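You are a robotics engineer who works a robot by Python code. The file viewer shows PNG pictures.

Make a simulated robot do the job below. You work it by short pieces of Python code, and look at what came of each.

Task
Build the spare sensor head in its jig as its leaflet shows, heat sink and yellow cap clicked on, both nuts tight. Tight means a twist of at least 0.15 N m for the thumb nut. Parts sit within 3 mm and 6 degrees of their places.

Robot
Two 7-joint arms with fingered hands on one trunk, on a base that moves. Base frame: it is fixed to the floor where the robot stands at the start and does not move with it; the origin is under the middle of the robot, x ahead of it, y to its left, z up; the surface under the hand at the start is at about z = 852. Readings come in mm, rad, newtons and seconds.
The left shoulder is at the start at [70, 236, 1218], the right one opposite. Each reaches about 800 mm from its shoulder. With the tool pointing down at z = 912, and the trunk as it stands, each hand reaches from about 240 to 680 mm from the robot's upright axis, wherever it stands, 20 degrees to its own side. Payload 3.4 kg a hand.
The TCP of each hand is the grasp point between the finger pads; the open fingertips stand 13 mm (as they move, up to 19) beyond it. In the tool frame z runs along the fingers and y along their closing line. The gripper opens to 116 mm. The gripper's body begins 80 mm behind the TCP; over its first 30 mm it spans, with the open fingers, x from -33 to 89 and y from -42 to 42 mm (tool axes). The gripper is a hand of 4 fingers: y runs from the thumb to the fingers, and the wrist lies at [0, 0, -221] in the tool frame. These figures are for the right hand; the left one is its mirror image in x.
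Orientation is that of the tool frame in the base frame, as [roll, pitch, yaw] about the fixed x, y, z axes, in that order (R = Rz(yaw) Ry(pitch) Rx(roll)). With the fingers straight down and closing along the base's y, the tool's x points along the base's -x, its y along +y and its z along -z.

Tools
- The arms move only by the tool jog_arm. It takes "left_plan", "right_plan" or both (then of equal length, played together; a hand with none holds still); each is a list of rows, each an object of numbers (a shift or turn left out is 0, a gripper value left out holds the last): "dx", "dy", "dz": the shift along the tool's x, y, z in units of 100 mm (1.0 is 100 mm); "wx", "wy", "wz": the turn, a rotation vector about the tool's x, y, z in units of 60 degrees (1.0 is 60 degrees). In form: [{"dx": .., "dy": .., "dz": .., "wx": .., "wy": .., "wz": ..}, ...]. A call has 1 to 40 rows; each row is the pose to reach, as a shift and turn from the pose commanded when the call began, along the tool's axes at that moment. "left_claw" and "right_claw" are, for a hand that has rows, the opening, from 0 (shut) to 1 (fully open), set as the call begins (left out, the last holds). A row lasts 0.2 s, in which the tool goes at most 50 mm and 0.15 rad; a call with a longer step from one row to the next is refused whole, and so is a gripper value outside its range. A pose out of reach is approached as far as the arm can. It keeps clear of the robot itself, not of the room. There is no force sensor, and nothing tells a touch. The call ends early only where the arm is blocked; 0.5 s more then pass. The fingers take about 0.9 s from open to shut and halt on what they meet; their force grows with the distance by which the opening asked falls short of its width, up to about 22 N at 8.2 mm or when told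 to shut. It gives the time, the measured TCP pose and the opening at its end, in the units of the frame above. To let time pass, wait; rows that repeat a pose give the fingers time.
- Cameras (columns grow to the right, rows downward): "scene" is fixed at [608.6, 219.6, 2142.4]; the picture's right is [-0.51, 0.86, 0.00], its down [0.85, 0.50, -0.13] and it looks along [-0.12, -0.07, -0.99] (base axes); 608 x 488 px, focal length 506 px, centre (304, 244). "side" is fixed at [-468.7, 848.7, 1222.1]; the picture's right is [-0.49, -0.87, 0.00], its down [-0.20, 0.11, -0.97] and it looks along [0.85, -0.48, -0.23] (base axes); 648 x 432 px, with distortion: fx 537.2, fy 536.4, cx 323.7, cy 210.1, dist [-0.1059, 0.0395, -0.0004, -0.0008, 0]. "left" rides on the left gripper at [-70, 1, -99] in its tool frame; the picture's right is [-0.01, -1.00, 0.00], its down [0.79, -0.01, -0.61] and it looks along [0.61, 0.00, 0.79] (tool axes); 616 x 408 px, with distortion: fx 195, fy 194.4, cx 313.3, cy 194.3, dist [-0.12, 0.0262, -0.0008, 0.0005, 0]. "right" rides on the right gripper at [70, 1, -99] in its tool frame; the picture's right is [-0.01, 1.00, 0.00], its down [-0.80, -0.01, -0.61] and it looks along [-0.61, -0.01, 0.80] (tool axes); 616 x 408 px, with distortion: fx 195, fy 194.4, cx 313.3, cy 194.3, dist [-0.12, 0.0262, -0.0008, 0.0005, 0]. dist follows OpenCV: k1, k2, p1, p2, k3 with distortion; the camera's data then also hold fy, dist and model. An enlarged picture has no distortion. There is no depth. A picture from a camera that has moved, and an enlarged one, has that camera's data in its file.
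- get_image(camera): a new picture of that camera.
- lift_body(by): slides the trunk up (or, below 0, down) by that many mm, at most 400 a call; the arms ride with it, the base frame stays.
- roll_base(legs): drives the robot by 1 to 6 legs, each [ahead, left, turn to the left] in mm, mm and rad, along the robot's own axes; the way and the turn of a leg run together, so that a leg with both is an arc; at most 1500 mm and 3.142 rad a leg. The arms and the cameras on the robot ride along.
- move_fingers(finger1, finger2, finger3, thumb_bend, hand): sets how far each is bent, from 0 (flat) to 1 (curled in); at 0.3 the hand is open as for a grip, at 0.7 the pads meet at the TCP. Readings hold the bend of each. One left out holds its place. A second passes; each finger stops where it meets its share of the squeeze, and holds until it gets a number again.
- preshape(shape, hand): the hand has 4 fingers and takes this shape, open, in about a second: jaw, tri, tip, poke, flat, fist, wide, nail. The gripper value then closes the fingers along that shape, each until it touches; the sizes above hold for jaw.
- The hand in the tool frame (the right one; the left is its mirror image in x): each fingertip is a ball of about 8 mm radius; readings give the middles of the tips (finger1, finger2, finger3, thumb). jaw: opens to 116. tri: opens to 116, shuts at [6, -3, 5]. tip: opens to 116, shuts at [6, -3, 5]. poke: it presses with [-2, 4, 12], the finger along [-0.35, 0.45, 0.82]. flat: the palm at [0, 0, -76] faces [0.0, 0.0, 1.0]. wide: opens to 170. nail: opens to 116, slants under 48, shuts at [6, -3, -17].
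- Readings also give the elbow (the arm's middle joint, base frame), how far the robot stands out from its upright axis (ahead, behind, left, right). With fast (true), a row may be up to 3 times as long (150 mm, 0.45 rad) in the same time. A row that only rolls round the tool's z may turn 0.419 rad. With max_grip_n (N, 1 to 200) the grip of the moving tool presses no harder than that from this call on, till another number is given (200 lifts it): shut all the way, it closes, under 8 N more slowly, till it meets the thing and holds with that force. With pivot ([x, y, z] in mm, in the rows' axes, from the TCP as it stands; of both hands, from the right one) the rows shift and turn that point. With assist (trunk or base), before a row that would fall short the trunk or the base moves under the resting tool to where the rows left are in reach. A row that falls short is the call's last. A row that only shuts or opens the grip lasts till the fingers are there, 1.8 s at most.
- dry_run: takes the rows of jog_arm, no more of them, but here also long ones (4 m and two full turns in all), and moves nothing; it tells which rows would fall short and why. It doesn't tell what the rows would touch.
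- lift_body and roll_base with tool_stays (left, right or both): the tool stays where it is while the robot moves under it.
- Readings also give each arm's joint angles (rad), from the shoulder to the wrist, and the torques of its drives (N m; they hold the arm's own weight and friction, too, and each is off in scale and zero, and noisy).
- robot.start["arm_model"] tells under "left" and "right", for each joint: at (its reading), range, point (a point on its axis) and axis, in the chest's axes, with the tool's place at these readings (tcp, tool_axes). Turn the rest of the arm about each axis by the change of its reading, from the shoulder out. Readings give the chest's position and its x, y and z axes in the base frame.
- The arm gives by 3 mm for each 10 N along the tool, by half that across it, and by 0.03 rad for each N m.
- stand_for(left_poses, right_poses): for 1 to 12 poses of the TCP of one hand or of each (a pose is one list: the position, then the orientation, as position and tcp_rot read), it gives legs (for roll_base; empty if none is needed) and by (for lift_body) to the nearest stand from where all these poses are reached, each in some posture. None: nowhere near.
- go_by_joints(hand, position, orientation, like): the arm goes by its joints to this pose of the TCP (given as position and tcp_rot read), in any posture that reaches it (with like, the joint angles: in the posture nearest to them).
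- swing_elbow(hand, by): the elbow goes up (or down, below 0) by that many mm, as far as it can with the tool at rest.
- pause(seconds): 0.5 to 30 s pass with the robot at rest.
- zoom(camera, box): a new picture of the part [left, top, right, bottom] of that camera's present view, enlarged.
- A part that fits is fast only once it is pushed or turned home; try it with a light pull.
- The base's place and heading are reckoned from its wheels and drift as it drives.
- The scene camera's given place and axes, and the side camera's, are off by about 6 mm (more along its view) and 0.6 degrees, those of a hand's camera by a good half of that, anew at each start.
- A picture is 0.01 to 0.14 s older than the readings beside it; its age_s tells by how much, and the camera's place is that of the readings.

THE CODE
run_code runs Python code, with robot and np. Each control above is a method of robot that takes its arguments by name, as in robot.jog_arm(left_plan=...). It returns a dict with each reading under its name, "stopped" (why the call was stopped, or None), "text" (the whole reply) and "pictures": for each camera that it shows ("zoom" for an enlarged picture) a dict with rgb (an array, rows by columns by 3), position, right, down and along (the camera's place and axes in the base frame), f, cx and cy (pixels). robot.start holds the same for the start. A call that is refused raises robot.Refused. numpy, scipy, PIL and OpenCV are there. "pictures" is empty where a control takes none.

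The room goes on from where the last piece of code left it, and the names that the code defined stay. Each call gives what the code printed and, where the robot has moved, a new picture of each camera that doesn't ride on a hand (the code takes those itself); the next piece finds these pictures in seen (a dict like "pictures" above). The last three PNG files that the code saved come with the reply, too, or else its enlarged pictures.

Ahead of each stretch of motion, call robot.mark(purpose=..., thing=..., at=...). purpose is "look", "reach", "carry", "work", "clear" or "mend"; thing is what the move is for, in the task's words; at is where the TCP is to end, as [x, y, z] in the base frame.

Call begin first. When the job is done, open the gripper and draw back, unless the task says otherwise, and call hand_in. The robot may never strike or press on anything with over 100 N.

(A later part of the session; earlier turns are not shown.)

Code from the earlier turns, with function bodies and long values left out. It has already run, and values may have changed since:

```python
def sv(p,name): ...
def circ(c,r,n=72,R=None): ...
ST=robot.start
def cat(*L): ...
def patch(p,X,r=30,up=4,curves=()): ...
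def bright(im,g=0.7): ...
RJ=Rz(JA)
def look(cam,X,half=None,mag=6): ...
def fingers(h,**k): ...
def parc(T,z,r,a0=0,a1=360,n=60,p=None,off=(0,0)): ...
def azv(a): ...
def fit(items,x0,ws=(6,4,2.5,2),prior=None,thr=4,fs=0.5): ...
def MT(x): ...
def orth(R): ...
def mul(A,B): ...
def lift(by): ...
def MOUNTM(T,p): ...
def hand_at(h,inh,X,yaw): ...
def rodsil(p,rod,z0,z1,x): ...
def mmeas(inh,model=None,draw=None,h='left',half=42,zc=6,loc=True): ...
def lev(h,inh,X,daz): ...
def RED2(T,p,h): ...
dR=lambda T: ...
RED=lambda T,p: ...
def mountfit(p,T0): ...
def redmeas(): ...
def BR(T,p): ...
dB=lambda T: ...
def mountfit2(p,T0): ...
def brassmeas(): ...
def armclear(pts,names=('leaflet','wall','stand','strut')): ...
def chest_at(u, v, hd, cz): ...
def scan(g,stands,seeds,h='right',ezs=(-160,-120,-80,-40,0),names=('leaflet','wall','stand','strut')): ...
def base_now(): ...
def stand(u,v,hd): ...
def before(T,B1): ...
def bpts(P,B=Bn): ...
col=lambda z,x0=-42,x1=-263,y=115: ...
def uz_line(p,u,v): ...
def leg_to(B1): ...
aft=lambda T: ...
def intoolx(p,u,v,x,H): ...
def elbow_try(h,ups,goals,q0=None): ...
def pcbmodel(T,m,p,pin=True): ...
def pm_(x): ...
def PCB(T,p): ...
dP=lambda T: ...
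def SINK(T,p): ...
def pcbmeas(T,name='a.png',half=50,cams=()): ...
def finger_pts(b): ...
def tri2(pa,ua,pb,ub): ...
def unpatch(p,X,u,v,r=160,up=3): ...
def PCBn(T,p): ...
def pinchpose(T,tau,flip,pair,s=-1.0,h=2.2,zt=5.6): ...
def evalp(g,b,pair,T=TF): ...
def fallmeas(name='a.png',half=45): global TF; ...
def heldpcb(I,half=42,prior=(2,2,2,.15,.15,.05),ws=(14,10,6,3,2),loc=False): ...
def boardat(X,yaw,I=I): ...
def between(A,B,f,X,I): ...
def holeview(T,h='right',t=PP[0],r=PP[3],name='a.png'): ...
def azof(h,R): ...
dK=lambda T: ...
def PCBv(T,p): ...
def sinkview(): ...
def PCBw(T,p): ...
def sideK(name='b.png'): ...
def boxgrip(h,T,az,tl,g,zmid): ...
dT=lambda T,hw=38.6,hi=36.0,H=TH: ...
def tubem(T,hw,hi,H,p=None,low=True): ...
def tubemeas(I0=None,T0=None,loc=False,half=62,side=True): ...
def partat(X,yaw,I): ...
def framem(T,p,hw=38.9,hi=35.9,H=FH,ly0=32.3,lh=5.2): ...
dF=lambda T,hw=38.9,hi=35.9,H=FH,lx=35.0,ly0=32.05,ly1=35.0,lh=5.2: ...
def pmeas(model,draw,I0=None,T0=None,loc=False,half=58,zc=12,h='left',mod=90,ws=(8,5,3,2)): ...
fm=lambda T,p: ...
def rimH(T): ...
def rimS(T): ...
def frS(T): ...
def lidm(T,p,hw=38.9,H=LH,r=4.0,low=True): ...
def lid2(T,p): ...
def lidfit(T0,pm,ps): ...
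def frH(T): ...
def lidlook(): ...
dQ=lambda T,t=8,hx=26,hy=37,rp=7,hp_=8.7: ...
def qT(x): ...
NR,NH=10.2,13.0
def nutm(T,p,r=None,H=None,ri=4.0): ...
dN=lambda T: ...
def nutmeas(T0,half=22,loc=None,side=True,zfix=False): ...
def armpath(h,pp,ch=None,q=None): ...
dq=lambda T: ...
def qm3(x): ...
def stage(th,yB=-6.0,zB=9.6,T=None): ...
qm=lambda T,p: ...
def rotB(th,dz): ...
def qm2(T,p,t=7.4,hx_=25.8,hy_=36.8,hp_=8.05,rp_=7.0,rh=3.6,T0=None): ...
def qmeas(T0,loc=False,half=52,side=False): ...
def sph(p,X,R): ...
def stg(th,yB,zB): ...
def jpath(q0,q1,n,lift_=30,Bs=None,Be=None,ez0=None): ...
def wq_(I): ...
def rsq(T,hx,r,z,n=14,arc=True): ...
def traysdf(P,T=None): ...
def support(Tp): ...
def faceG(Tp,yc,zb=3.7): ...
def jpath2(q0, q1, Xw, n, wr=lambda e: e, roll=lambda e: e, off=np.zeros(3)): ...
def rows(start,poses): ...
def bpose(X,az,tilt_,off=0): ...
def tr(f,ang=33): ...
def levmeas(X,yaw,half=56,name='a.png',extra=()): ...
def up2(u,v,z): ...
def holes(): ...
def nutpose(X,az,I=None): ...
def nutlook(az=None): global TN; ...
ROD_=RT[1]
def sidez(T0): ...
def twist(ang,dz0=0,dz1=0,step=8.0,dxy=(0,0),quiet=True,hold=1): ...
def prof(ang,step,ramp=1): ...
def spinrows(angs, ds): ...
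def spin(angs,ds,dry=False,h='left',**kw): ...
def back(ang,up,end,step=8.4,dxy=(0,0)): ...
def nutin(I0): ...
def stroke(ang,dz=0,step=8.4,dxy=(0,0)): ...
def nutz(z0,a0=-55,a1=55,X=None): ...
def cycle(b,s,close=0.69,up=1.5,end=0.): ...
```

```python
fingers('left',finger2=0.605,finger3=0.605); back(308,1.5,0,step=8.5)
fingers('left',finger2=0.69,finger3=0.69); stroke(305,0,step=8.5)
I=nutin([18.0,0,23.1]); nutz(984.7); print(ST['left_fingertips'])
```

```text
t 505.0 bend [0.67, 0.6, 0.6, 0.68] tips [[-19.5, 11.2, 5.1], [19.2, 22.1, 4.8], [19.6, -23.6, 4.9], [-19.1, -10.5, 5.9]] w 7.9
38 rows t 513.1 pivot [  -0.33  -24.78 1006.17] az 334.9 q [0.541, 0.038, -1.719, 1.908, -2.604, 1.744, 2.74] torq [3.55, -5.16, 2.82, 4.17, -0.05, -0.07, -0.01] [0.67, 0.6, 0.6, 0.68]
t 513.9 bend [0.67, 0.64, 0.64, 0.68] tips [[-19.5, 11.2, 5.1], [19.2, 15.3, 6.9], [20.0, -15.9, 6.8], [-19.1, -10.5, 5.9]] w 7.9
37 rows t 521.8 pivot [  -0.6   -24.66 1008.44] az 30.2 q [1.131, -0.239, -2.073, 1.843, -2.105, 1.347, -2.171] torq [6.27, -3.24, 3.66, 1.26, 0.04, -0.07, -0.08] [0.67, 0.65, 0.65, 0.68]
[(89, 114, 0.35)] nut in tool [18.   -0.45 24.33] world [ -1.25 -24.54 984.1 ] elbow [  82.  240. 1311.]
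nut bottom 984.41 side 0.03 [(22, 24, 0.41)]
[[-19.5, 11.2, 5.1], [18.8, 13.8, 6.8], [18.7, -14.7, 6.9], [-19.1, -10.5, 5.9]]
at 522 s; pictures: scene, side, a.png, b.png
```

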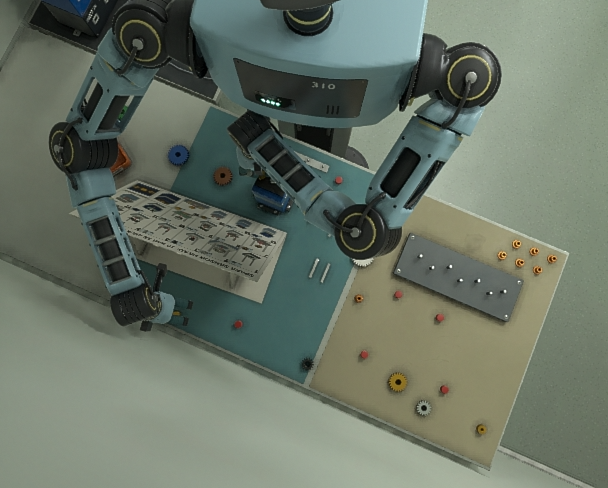

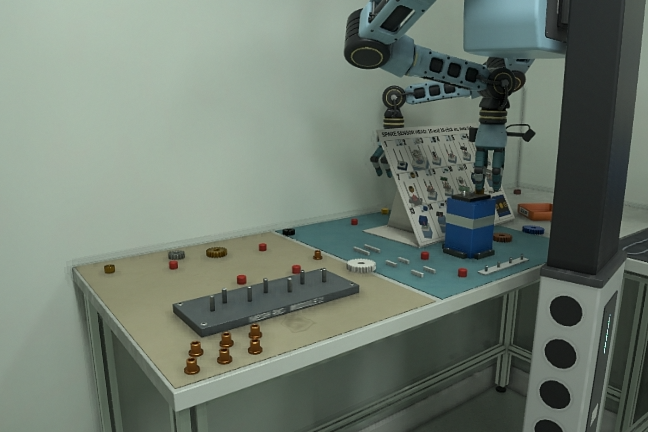

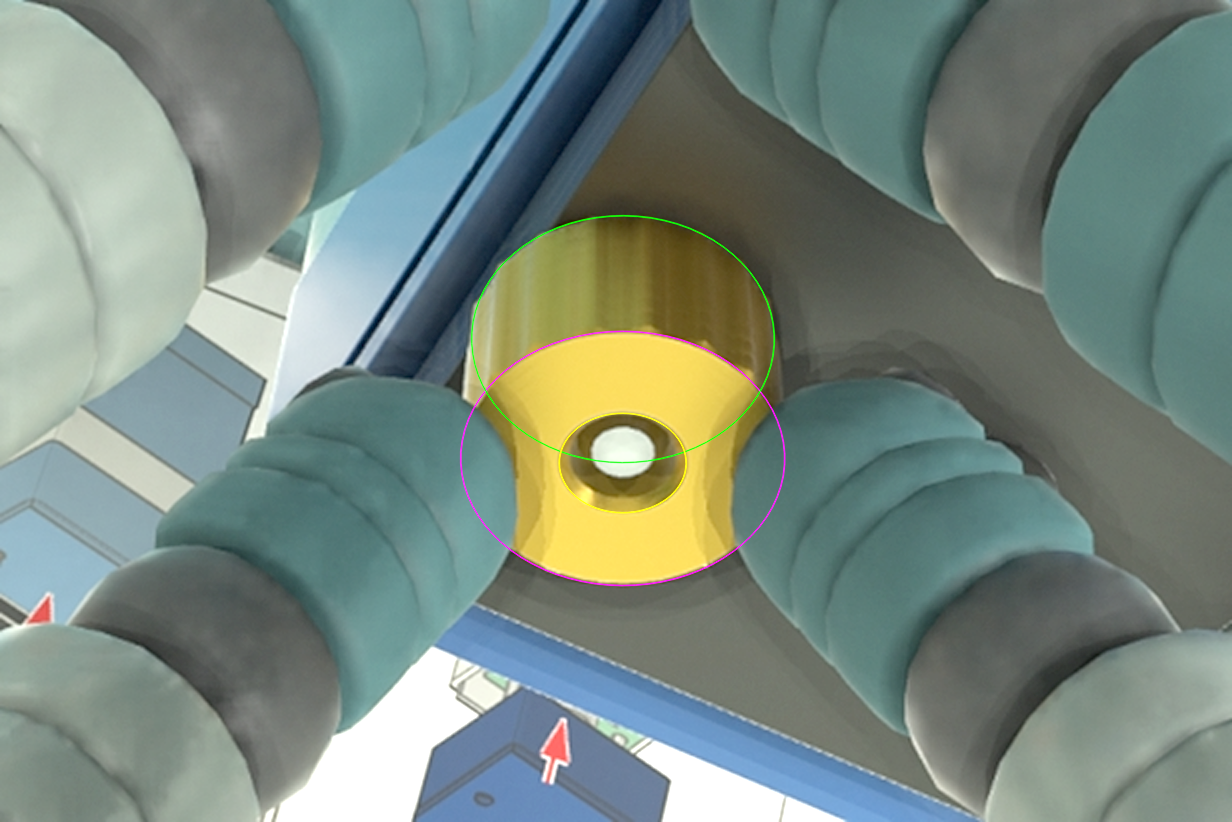

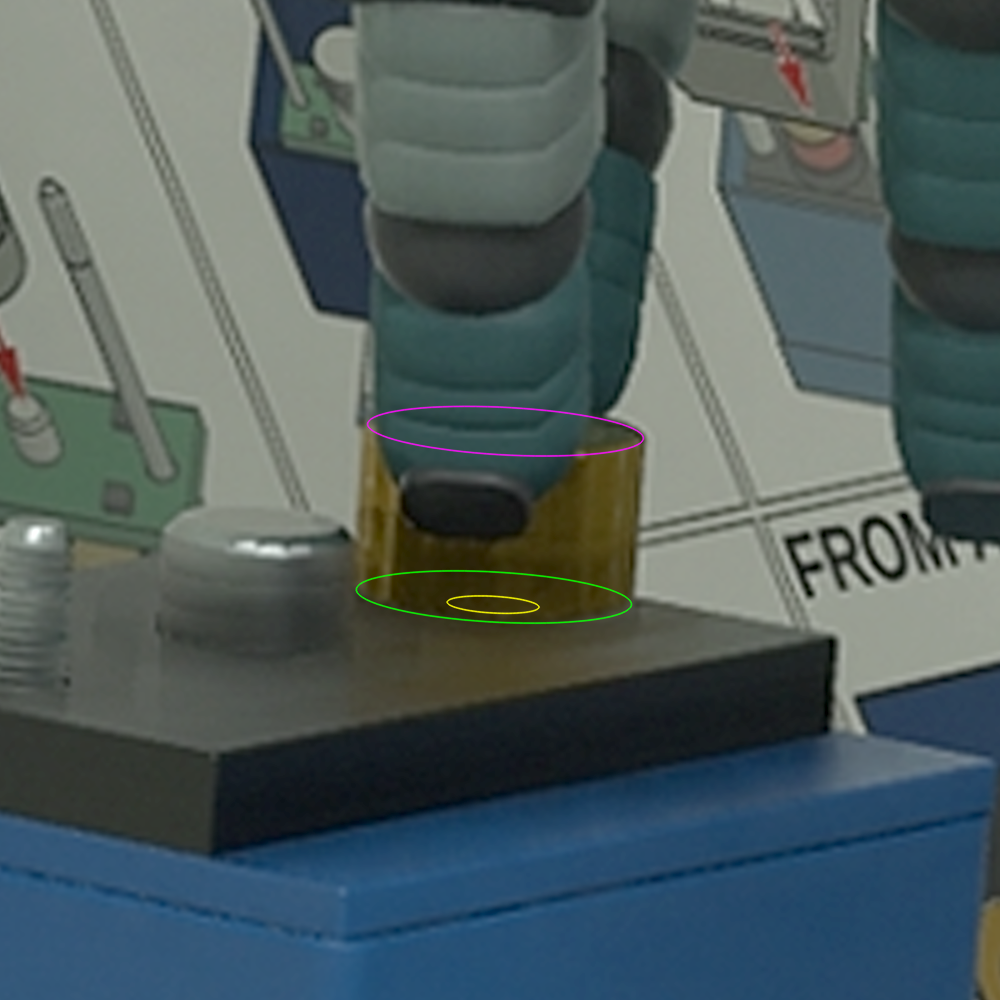

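```python
fingers('left',finger2=0.605,finger3=0.605)
a=prof(110,8.4,1); n=len(a); zz=np.interp(np.arange(n),[-1,2,n-3,n-1],[0,0,5.8,5.8])
spin(a,[[0,0,z] for z in zz])
I=nutin([18.3,0,17.3]); nutz(984.5); print(ST['left_fingertips'])
```

```text
t 522.8 bend [0.67, 0.6, 0.6, 0.68] tips [[-19.5, 11.2, 5.1], [18.9, 22.2, 4.5], [19.4, -22.8, 4.8], [-19.1, -10.5, 5.9]] w 7.9
15 rows t 526.3 pivot [  -0.77  -25.52 1000.02] az 140.1 q [0.784, -0.084, -1.826, 1.759, -2.37, 1.58, -0.567] torq [5.04, -4.93, 4.04, 3.46, -0.13, -0.06, -0.02] [0.67, 0.6, 0.6, 0.68]
[(112, 114, 0.28)] nut in tool [18.35 -0.1  16.07] world [ -0.72 -25.79 983.95] elbow [  31.  268. 1242.]
nut bottom 984.66 side -0.00 [(21, 24, 0.48)]
[[-19.5, 11.2, 5.1], [18.9, 22.2, 4.5], [19.4, -22.8, 4.8], [-19.1, -10.5, 5.9]]
at 526 s; pictures: scene, side, a.png, b.png
```

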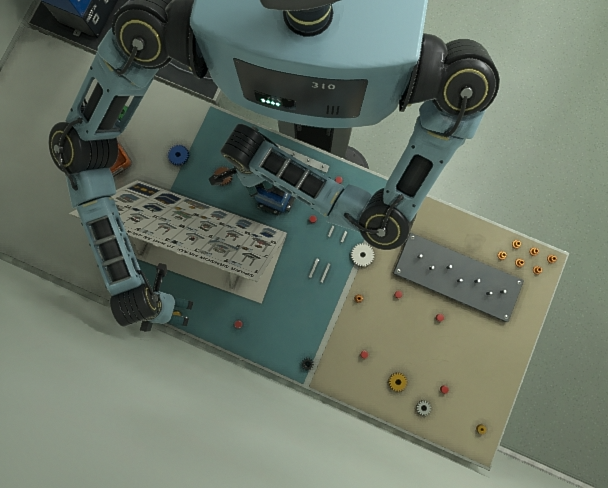

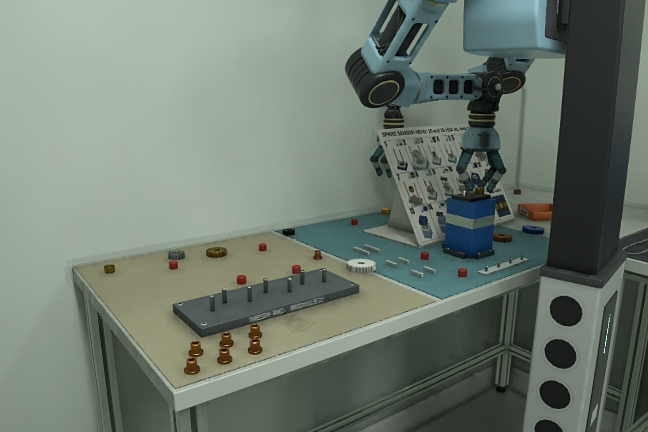

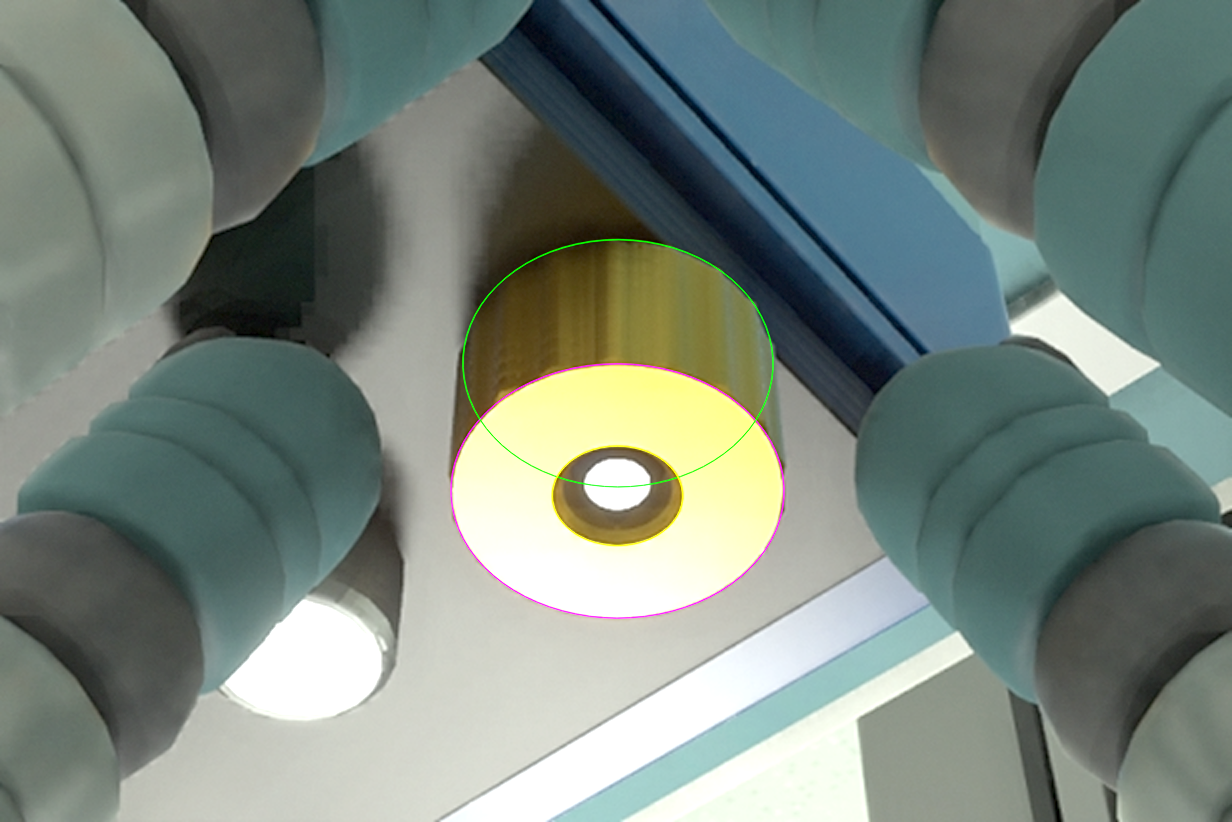

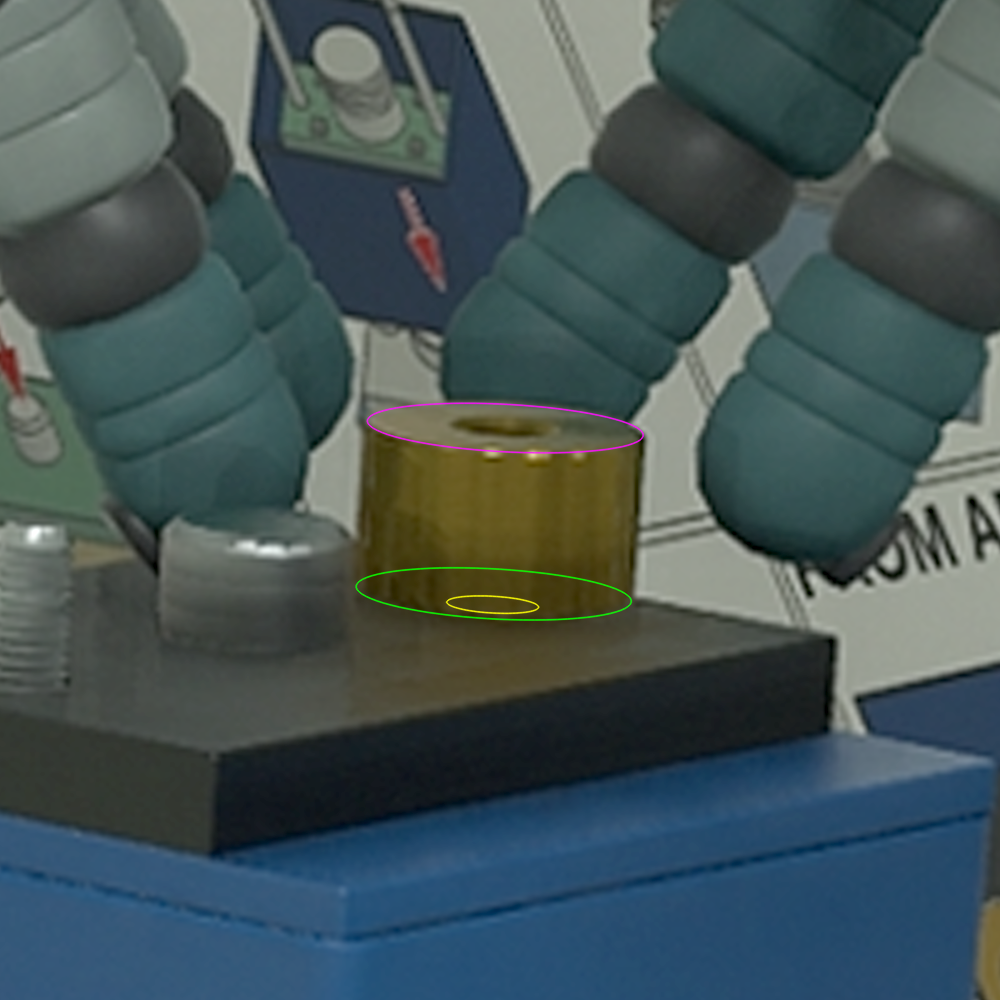

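```python
fingers('left',finger2=0.8,finger3=0.8); print(ST['left_joint torques'])
PIV=np.array([18.45,-0.1,0.])
stroke(50,-0.3,step=7)
print(ST['left_fingertips'])
I=nutin([18.3,0,16.3]); nutz(984.5)
```

```text
t 527.2 bend [0.67, 0.65, 0.65, 0.68] tips [[-19.5, 11.2, 5.1], [18.8, 16.5, 3.9], [18.9, -16.6, 3.3], [-19.1, -10.5, 5.9]] w 7.9
[5.63, -5.72, 4.28, 3.26, -0.02, -0.01, -0.06]
9 rows t 529.4 pivot [  -0.48  -24.54 1001.4 ] az 90.4 q [0.944, -0.162, -1.96, 1.773, -2.236, 1.464, -1.281] torq [6.46, -5.98, 5.04, 3.43, 0.22, 0.15, -0.05] [0.67, 0.65, 0.65, 0.68]
[[-19.5, 11.2, 5.1], [18.8, 16.5, 3.9], [18.9, -16.6, 3.3], [-19.1, -10.5, 5.9]]
[(98, 114, 0.34)] nut in tool [17.82 -0.18 16.3 ] world [ -0.55 -25.31 985.1 ] elbow [  55.  253. 1271.]
nut bottom 983.89 side 1.86 [(17, 24, 0.38)]
at 529 s; pictures: scene, side, a.png, b.png
```

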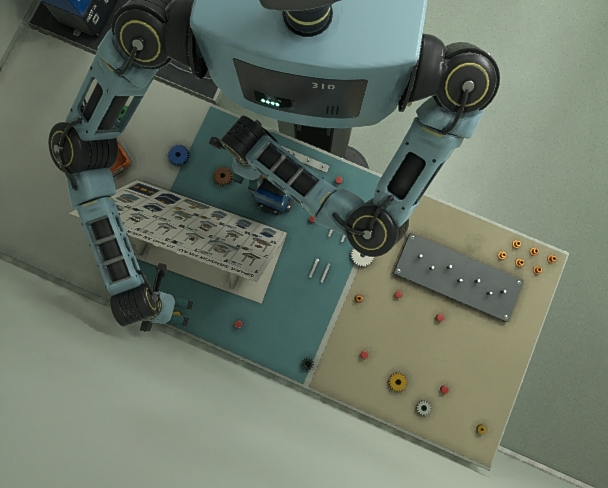

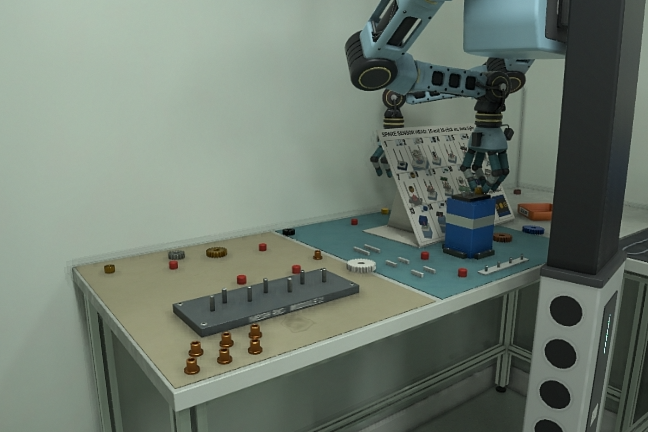

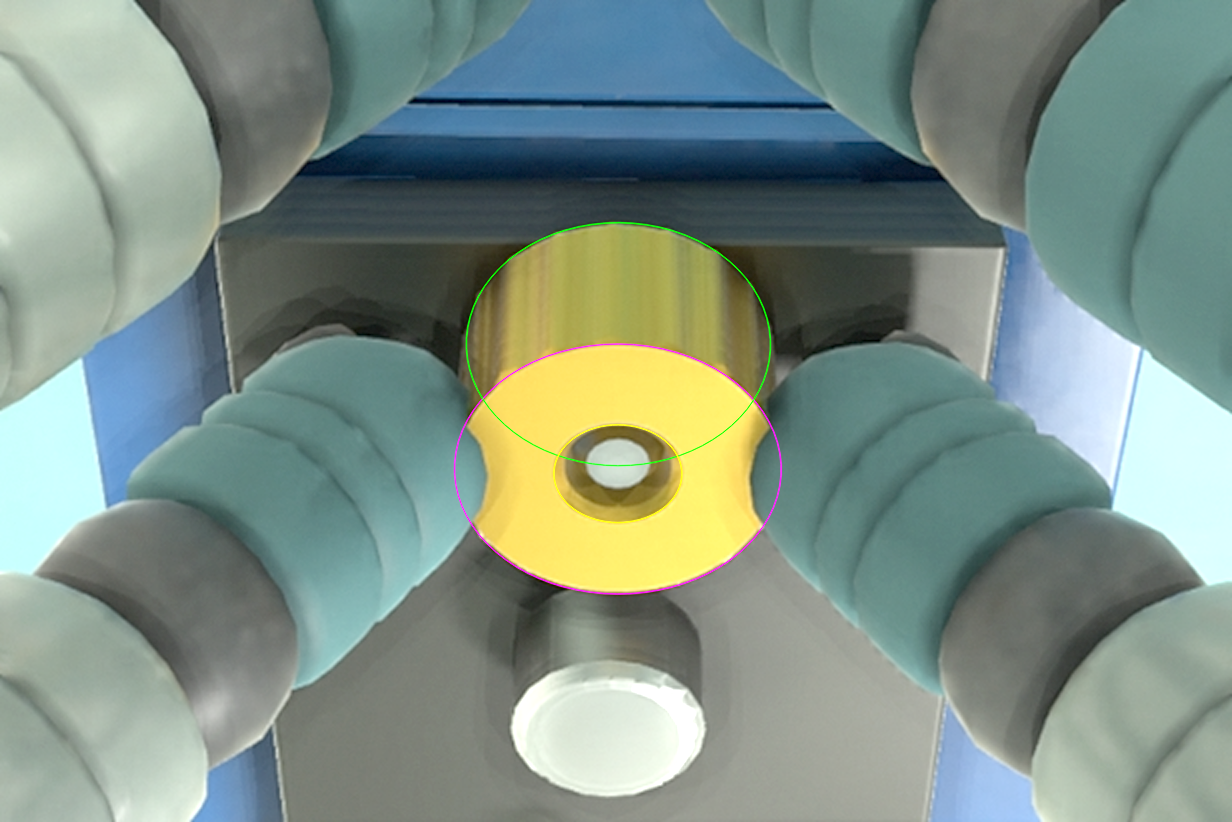

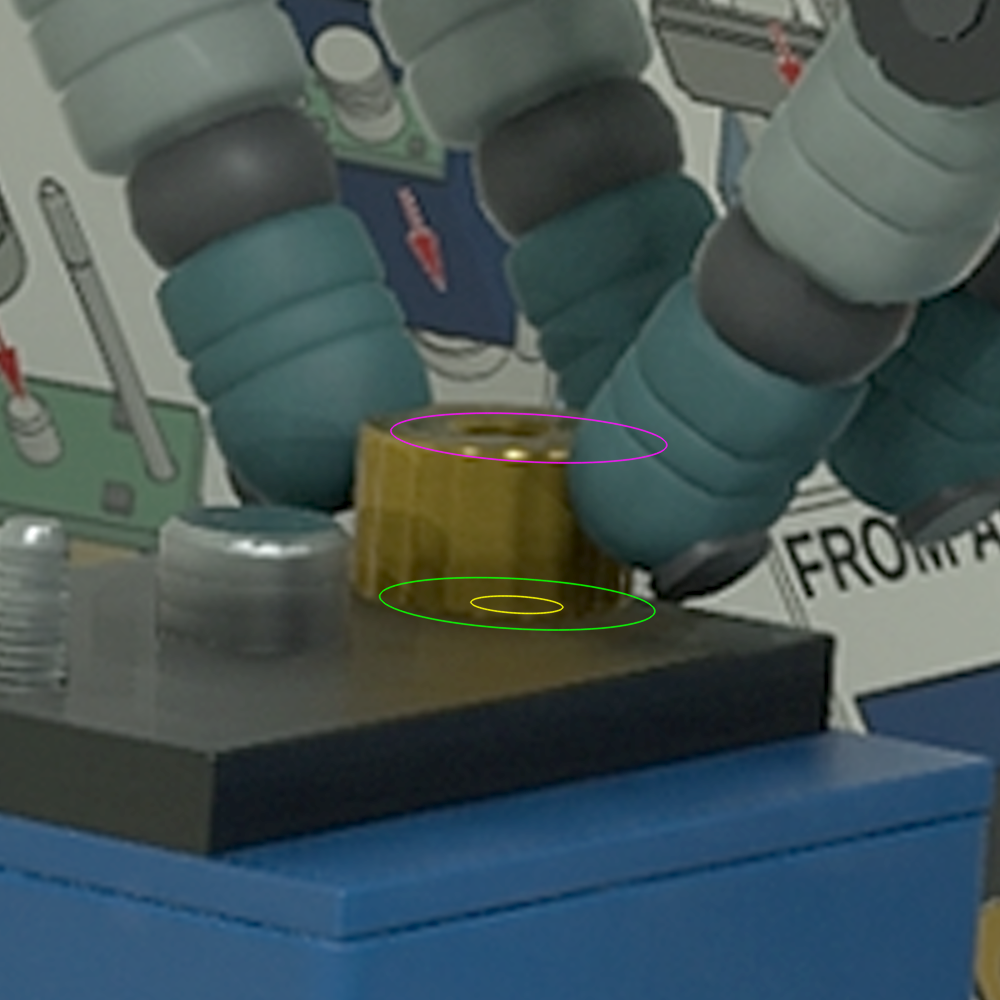

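```python
stroke(52,0,step=7)
print(ST['left_fingertips'])
I=nutin([18.0,0,16.3]); nutz(984.5)
```

```text
9 rows t 531.6 pivot [  -0.17  -24.87 1000.42] az 38.3 q [1.1, -0.229, -2.079, 1.819, -2.131, 1.339, -2.053] torq [6.58, -4.53, 5.19, 2.2, -0.02, 0.16, -0.13] [0.67, 0.65, 0.65, 0.68]
[[-19.5, 11.2, 5.1], [18.8, 16.5, 3.9], [18.9, -16.6, 3.3], [-19.1, -10.5, 5.9]]
[(98, 114, 0.33)] nut in tool [17.8  -0.23 16.15] world [ -0.74 -25.29 984.27] elbow [  78.  244. 1305.]
nut bottom 984.45 side -0.03 [(24, 24, 0.23)]
at 532 s; pictures: scene, side, a.png, b.png
```

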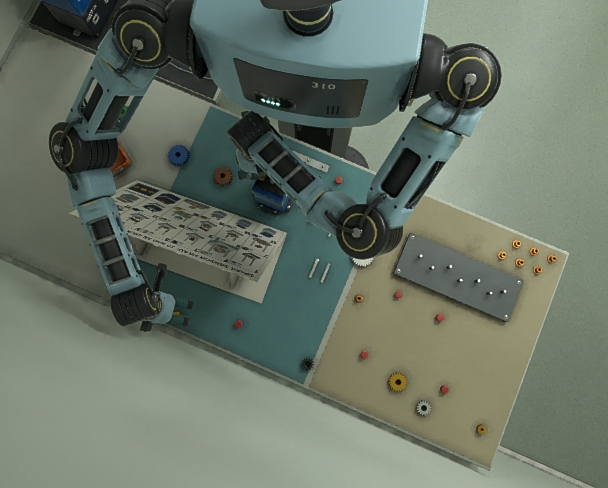

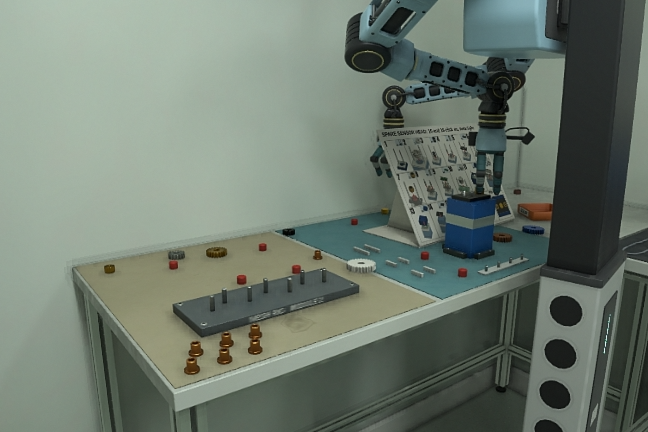

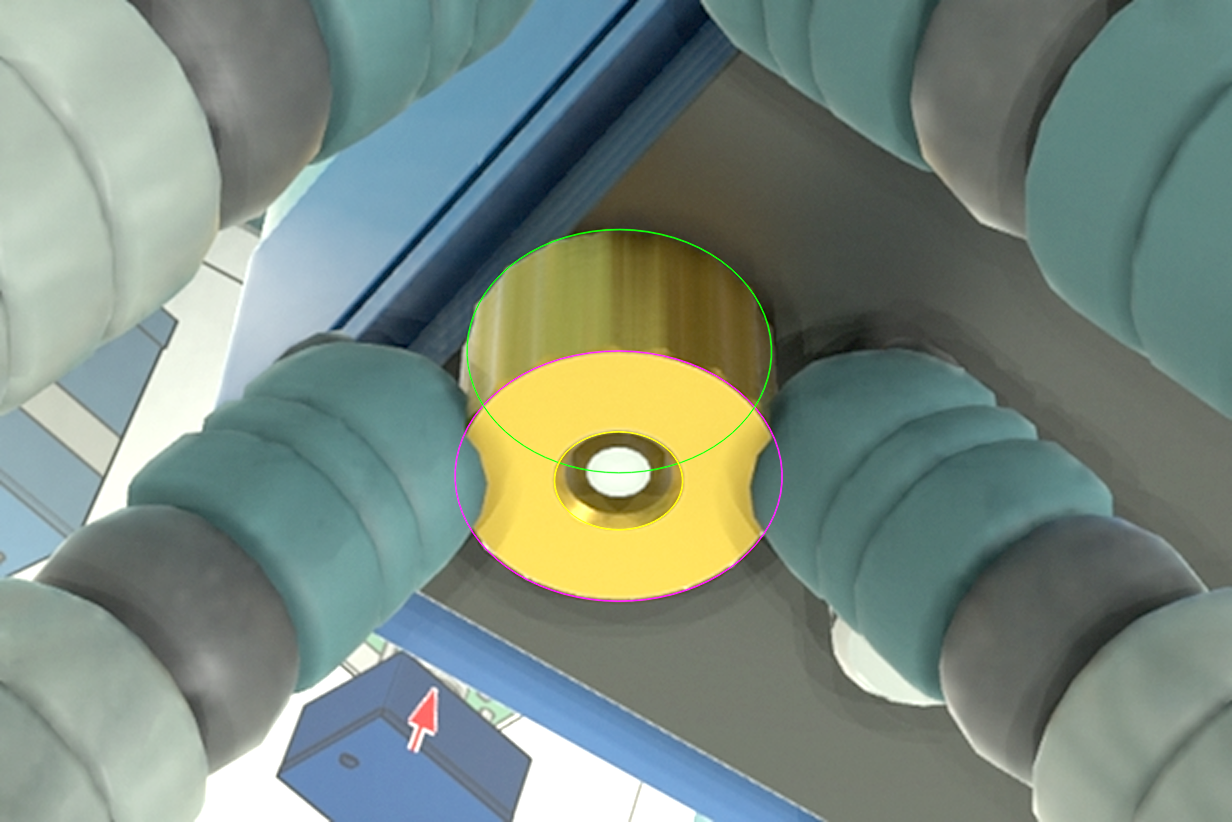

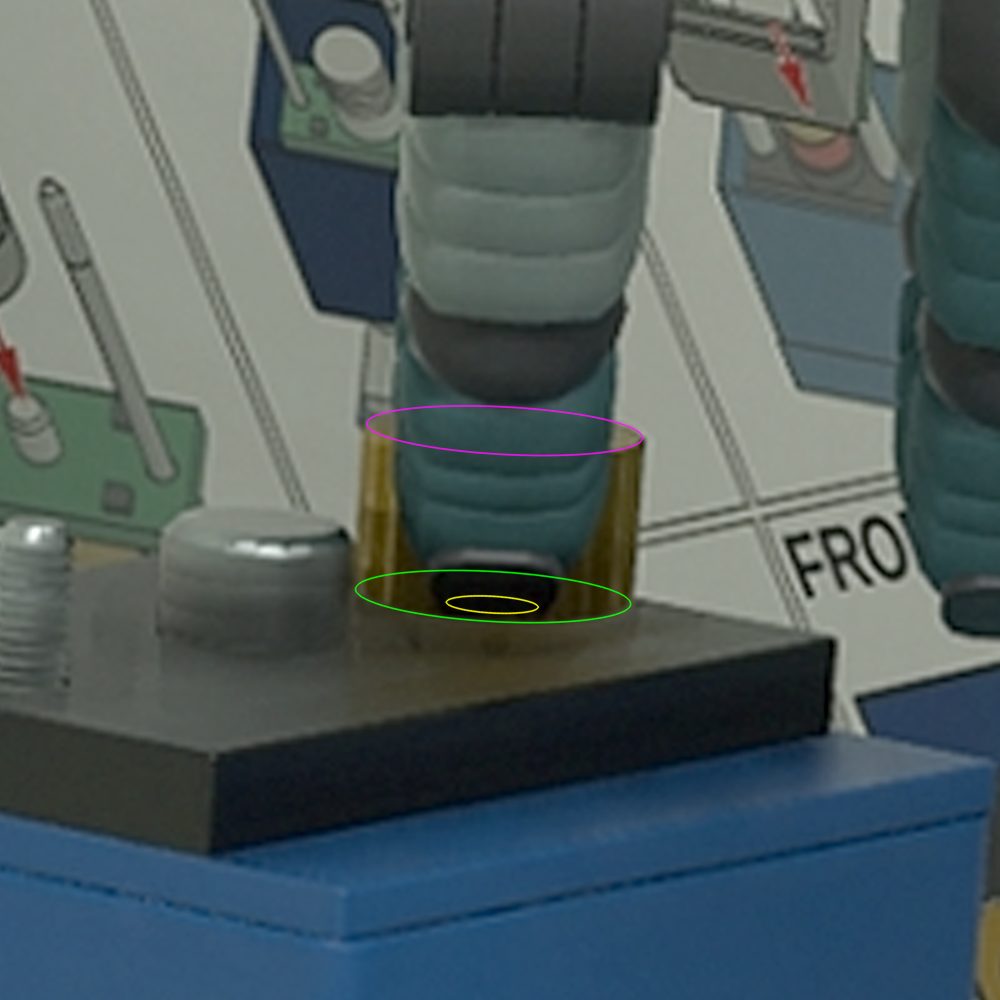

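```python
fingers('left',finger2=0.605,finger3=0.605)
a=prof(95,8.4,1); n=len(a); spin(a,[[-0.3*k/(n-1),0,0.4*k/(n-1)] for k in range(n)])
PIV=np.array([18.6,-0.1,0.])
fingers('left',finger2=0.74,finger3=0.74); print(ST['left_joint torques'])
K0=look('side',np.r_[ROD_[:2],992.]); KL0=look('left',np.r_[ROD_[:2],992.],half=26)
stroke(35,0,step=6)
print(ST['left_fingertips'])
I=nutin([18.3,0,16.0]); nutz(984.5)
```

```text
t 532.5 bend [0.67, 0.6, 0.6, 0.68] tips [[-19.5, 11.2, 5.1], [18.8, 23.2, 4.1], [18.7, -23.3, 4.4], [-19.1, -10.5, 5.9]] w 7.9
13 rows t 535.7 pivot [  -0.4   -25.1  1001.06] az 133.1 q [0.822, -0.099, -1.852, 1.758, -2.334, 1.557, -0.658] torq [5.16, -5.72, 3.99, 2.86, -0.03, -0.08, -0.09] [0.67, 0.6, 0.6, 0.68]
t 536.6 bend [0.67, 0.65, 0.64, 0.68] tips [[-19.5, 11.2, 5.1], [18.8, 16.3, 4.6], [19.8, -15.2, 5.2], [-19.1, -10.5, 5.9]] w 7.9
[5.66, -5.19, 4.25, 3.07, -0.05, -0.04, -0.04]
7 rows t 538.6 pivot [  -0.64  -23.94 1001.69] az 98.2 q [0.927, -0.161, -1.95, 1.763, -2.25, 1.482, -1.159] torq [4.78, -6.06, 4.46, 3.03, 0.32, -0.28, -0.1] [0.67, 0.64, 0.65, 0.68]
[[-19.5, 11.2, 5.1], [18.8, 16.3, 4.6], [19.3, -15.4, 4.1], [-19.1, -10.5, 5.9]]
[(99, 114, 0.33)] nut in tool [17.46  0.13 16.79] world [ -0.22 -25.05 984.9 ] elbow [  55.  253. 1269.]
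nut bottom 984.15 side -0.92 [(18, 24, 0.54)]
at 539 s; pictures: scene, side, a.png, b.png
```

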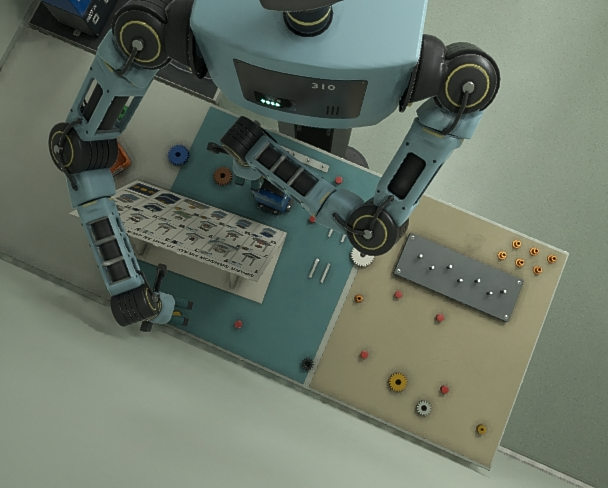

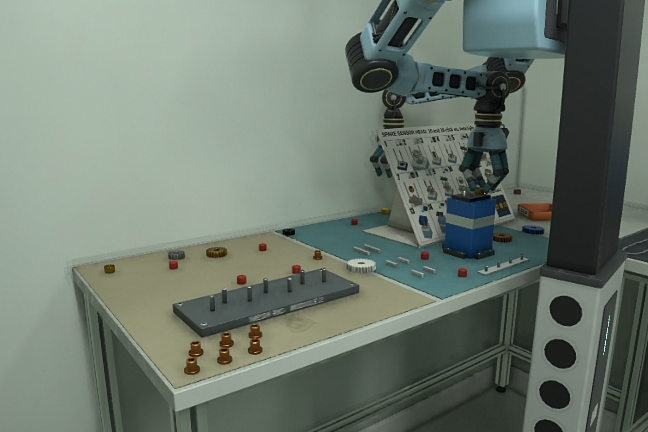

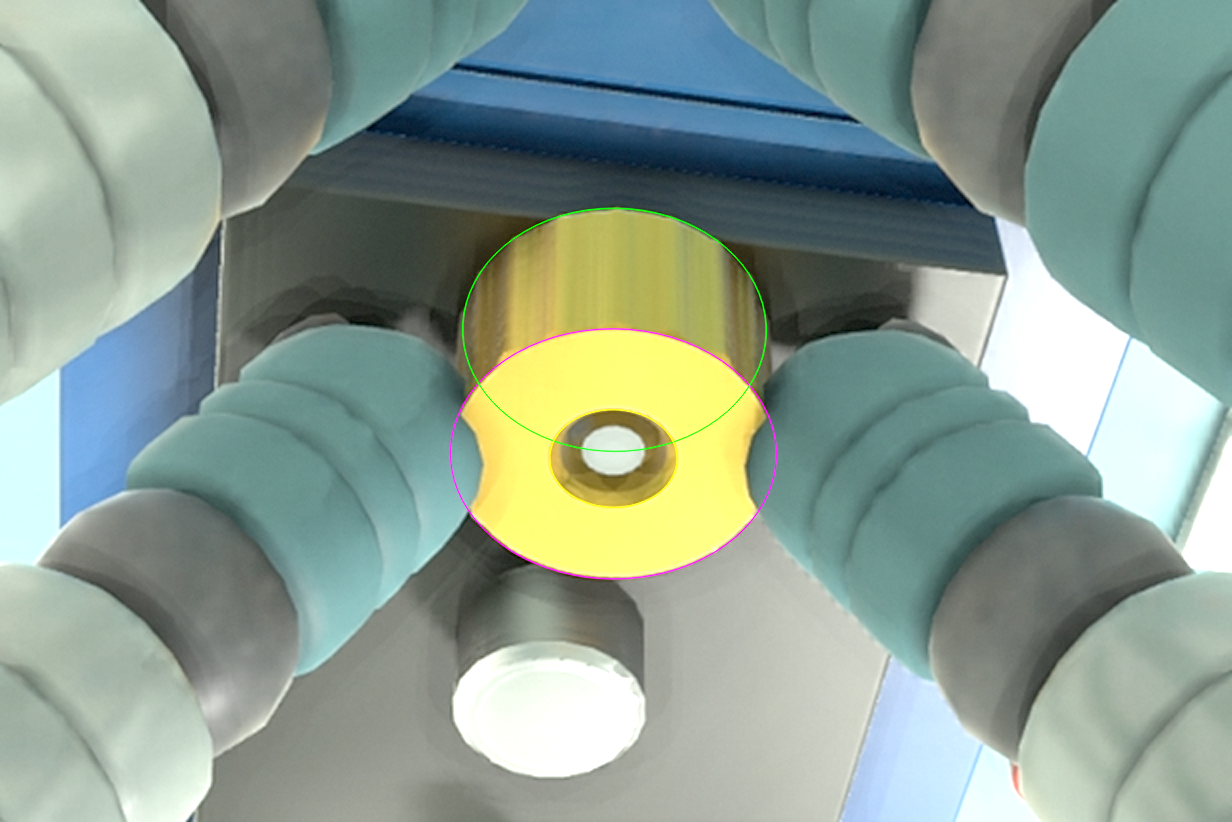

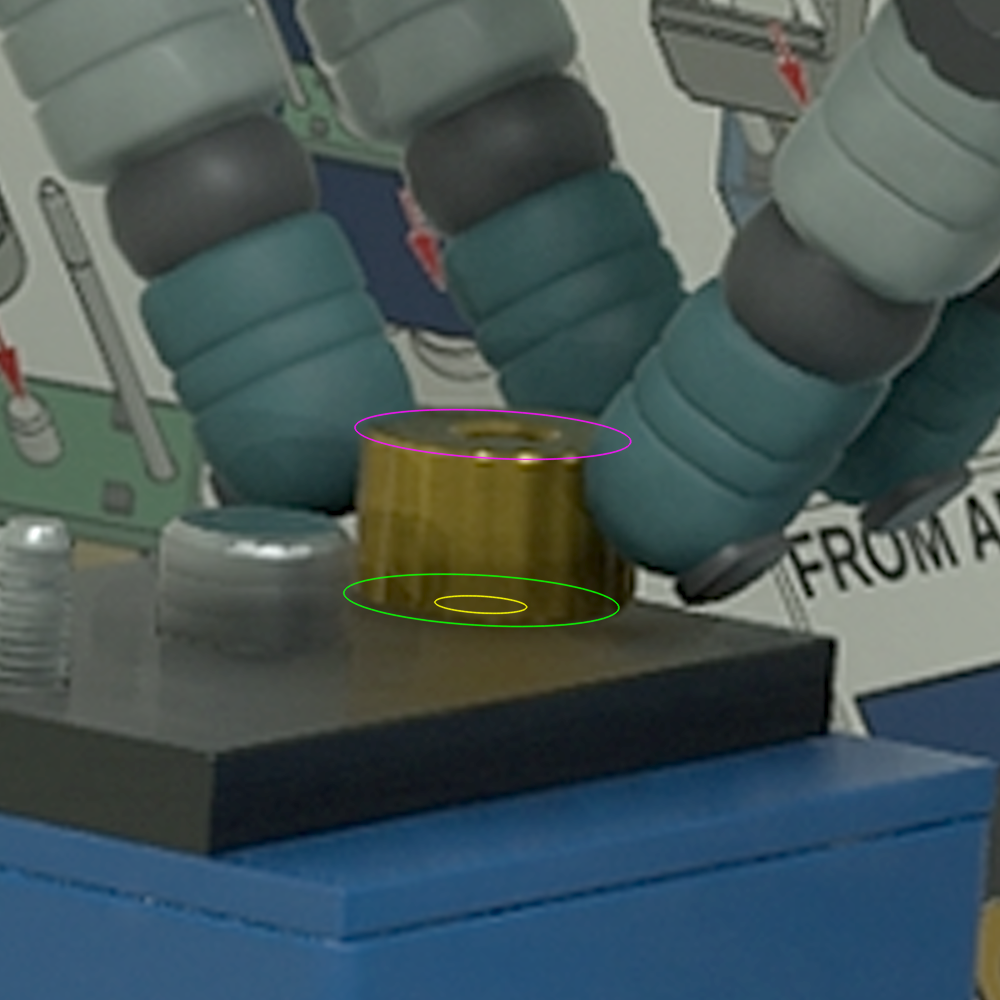

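```python
for i in range(6):
    r=robot.get_image(camera='side'); print([k for k in r if 'torq' in k], r.get('left_joint torques'), r.get('left_fingertips'), r.get('time_s'))
```

```text
[] None None None
[] None None None
[] None None None
[] None None None
[] None None None
[] None None None
at 539 s; pictures: none, as the robot has not moved
```

```python
print(r.keys(), r['text'][:300])
stroke(58,0,step=6,dxy=(-0.4,0))
print(ST['left_fingertips'])
I=nutin([17.8,0,16.5]); nutz(984.3)
```

```text
dict_keys(['stopped', 'text', 'taken', 'pictures']) taken
11 rows t 541.2 pivot [  -1.88  -25.73 1001.3 ] az 40.3 q [1.091, -0.23, -2.07, 1.815, -2.131, 1.353, -2.023] torq [6.28, -4.64, 4.74, 2.2, 0.12, -0.05, -0.14] [0.67, 0.64, 0.65, 0.68]
[[-19.5, 11.2, 5.1], [18.8, 16.3, 4.6], [19.3, -15.4, 4.1], [-19.1, -10.5, 5.9]]
[(99, 114, 0.38)] nut in tool [19.09 -0.12 17.46] world [ -1.54 -25.45 983.84] elbow [  80.  243. 1304.]
nut bottom 984.35 side -0.06 [(24, 24, 0.25)]
at 541 s; pictures: scene, side, a.png, b.png
```

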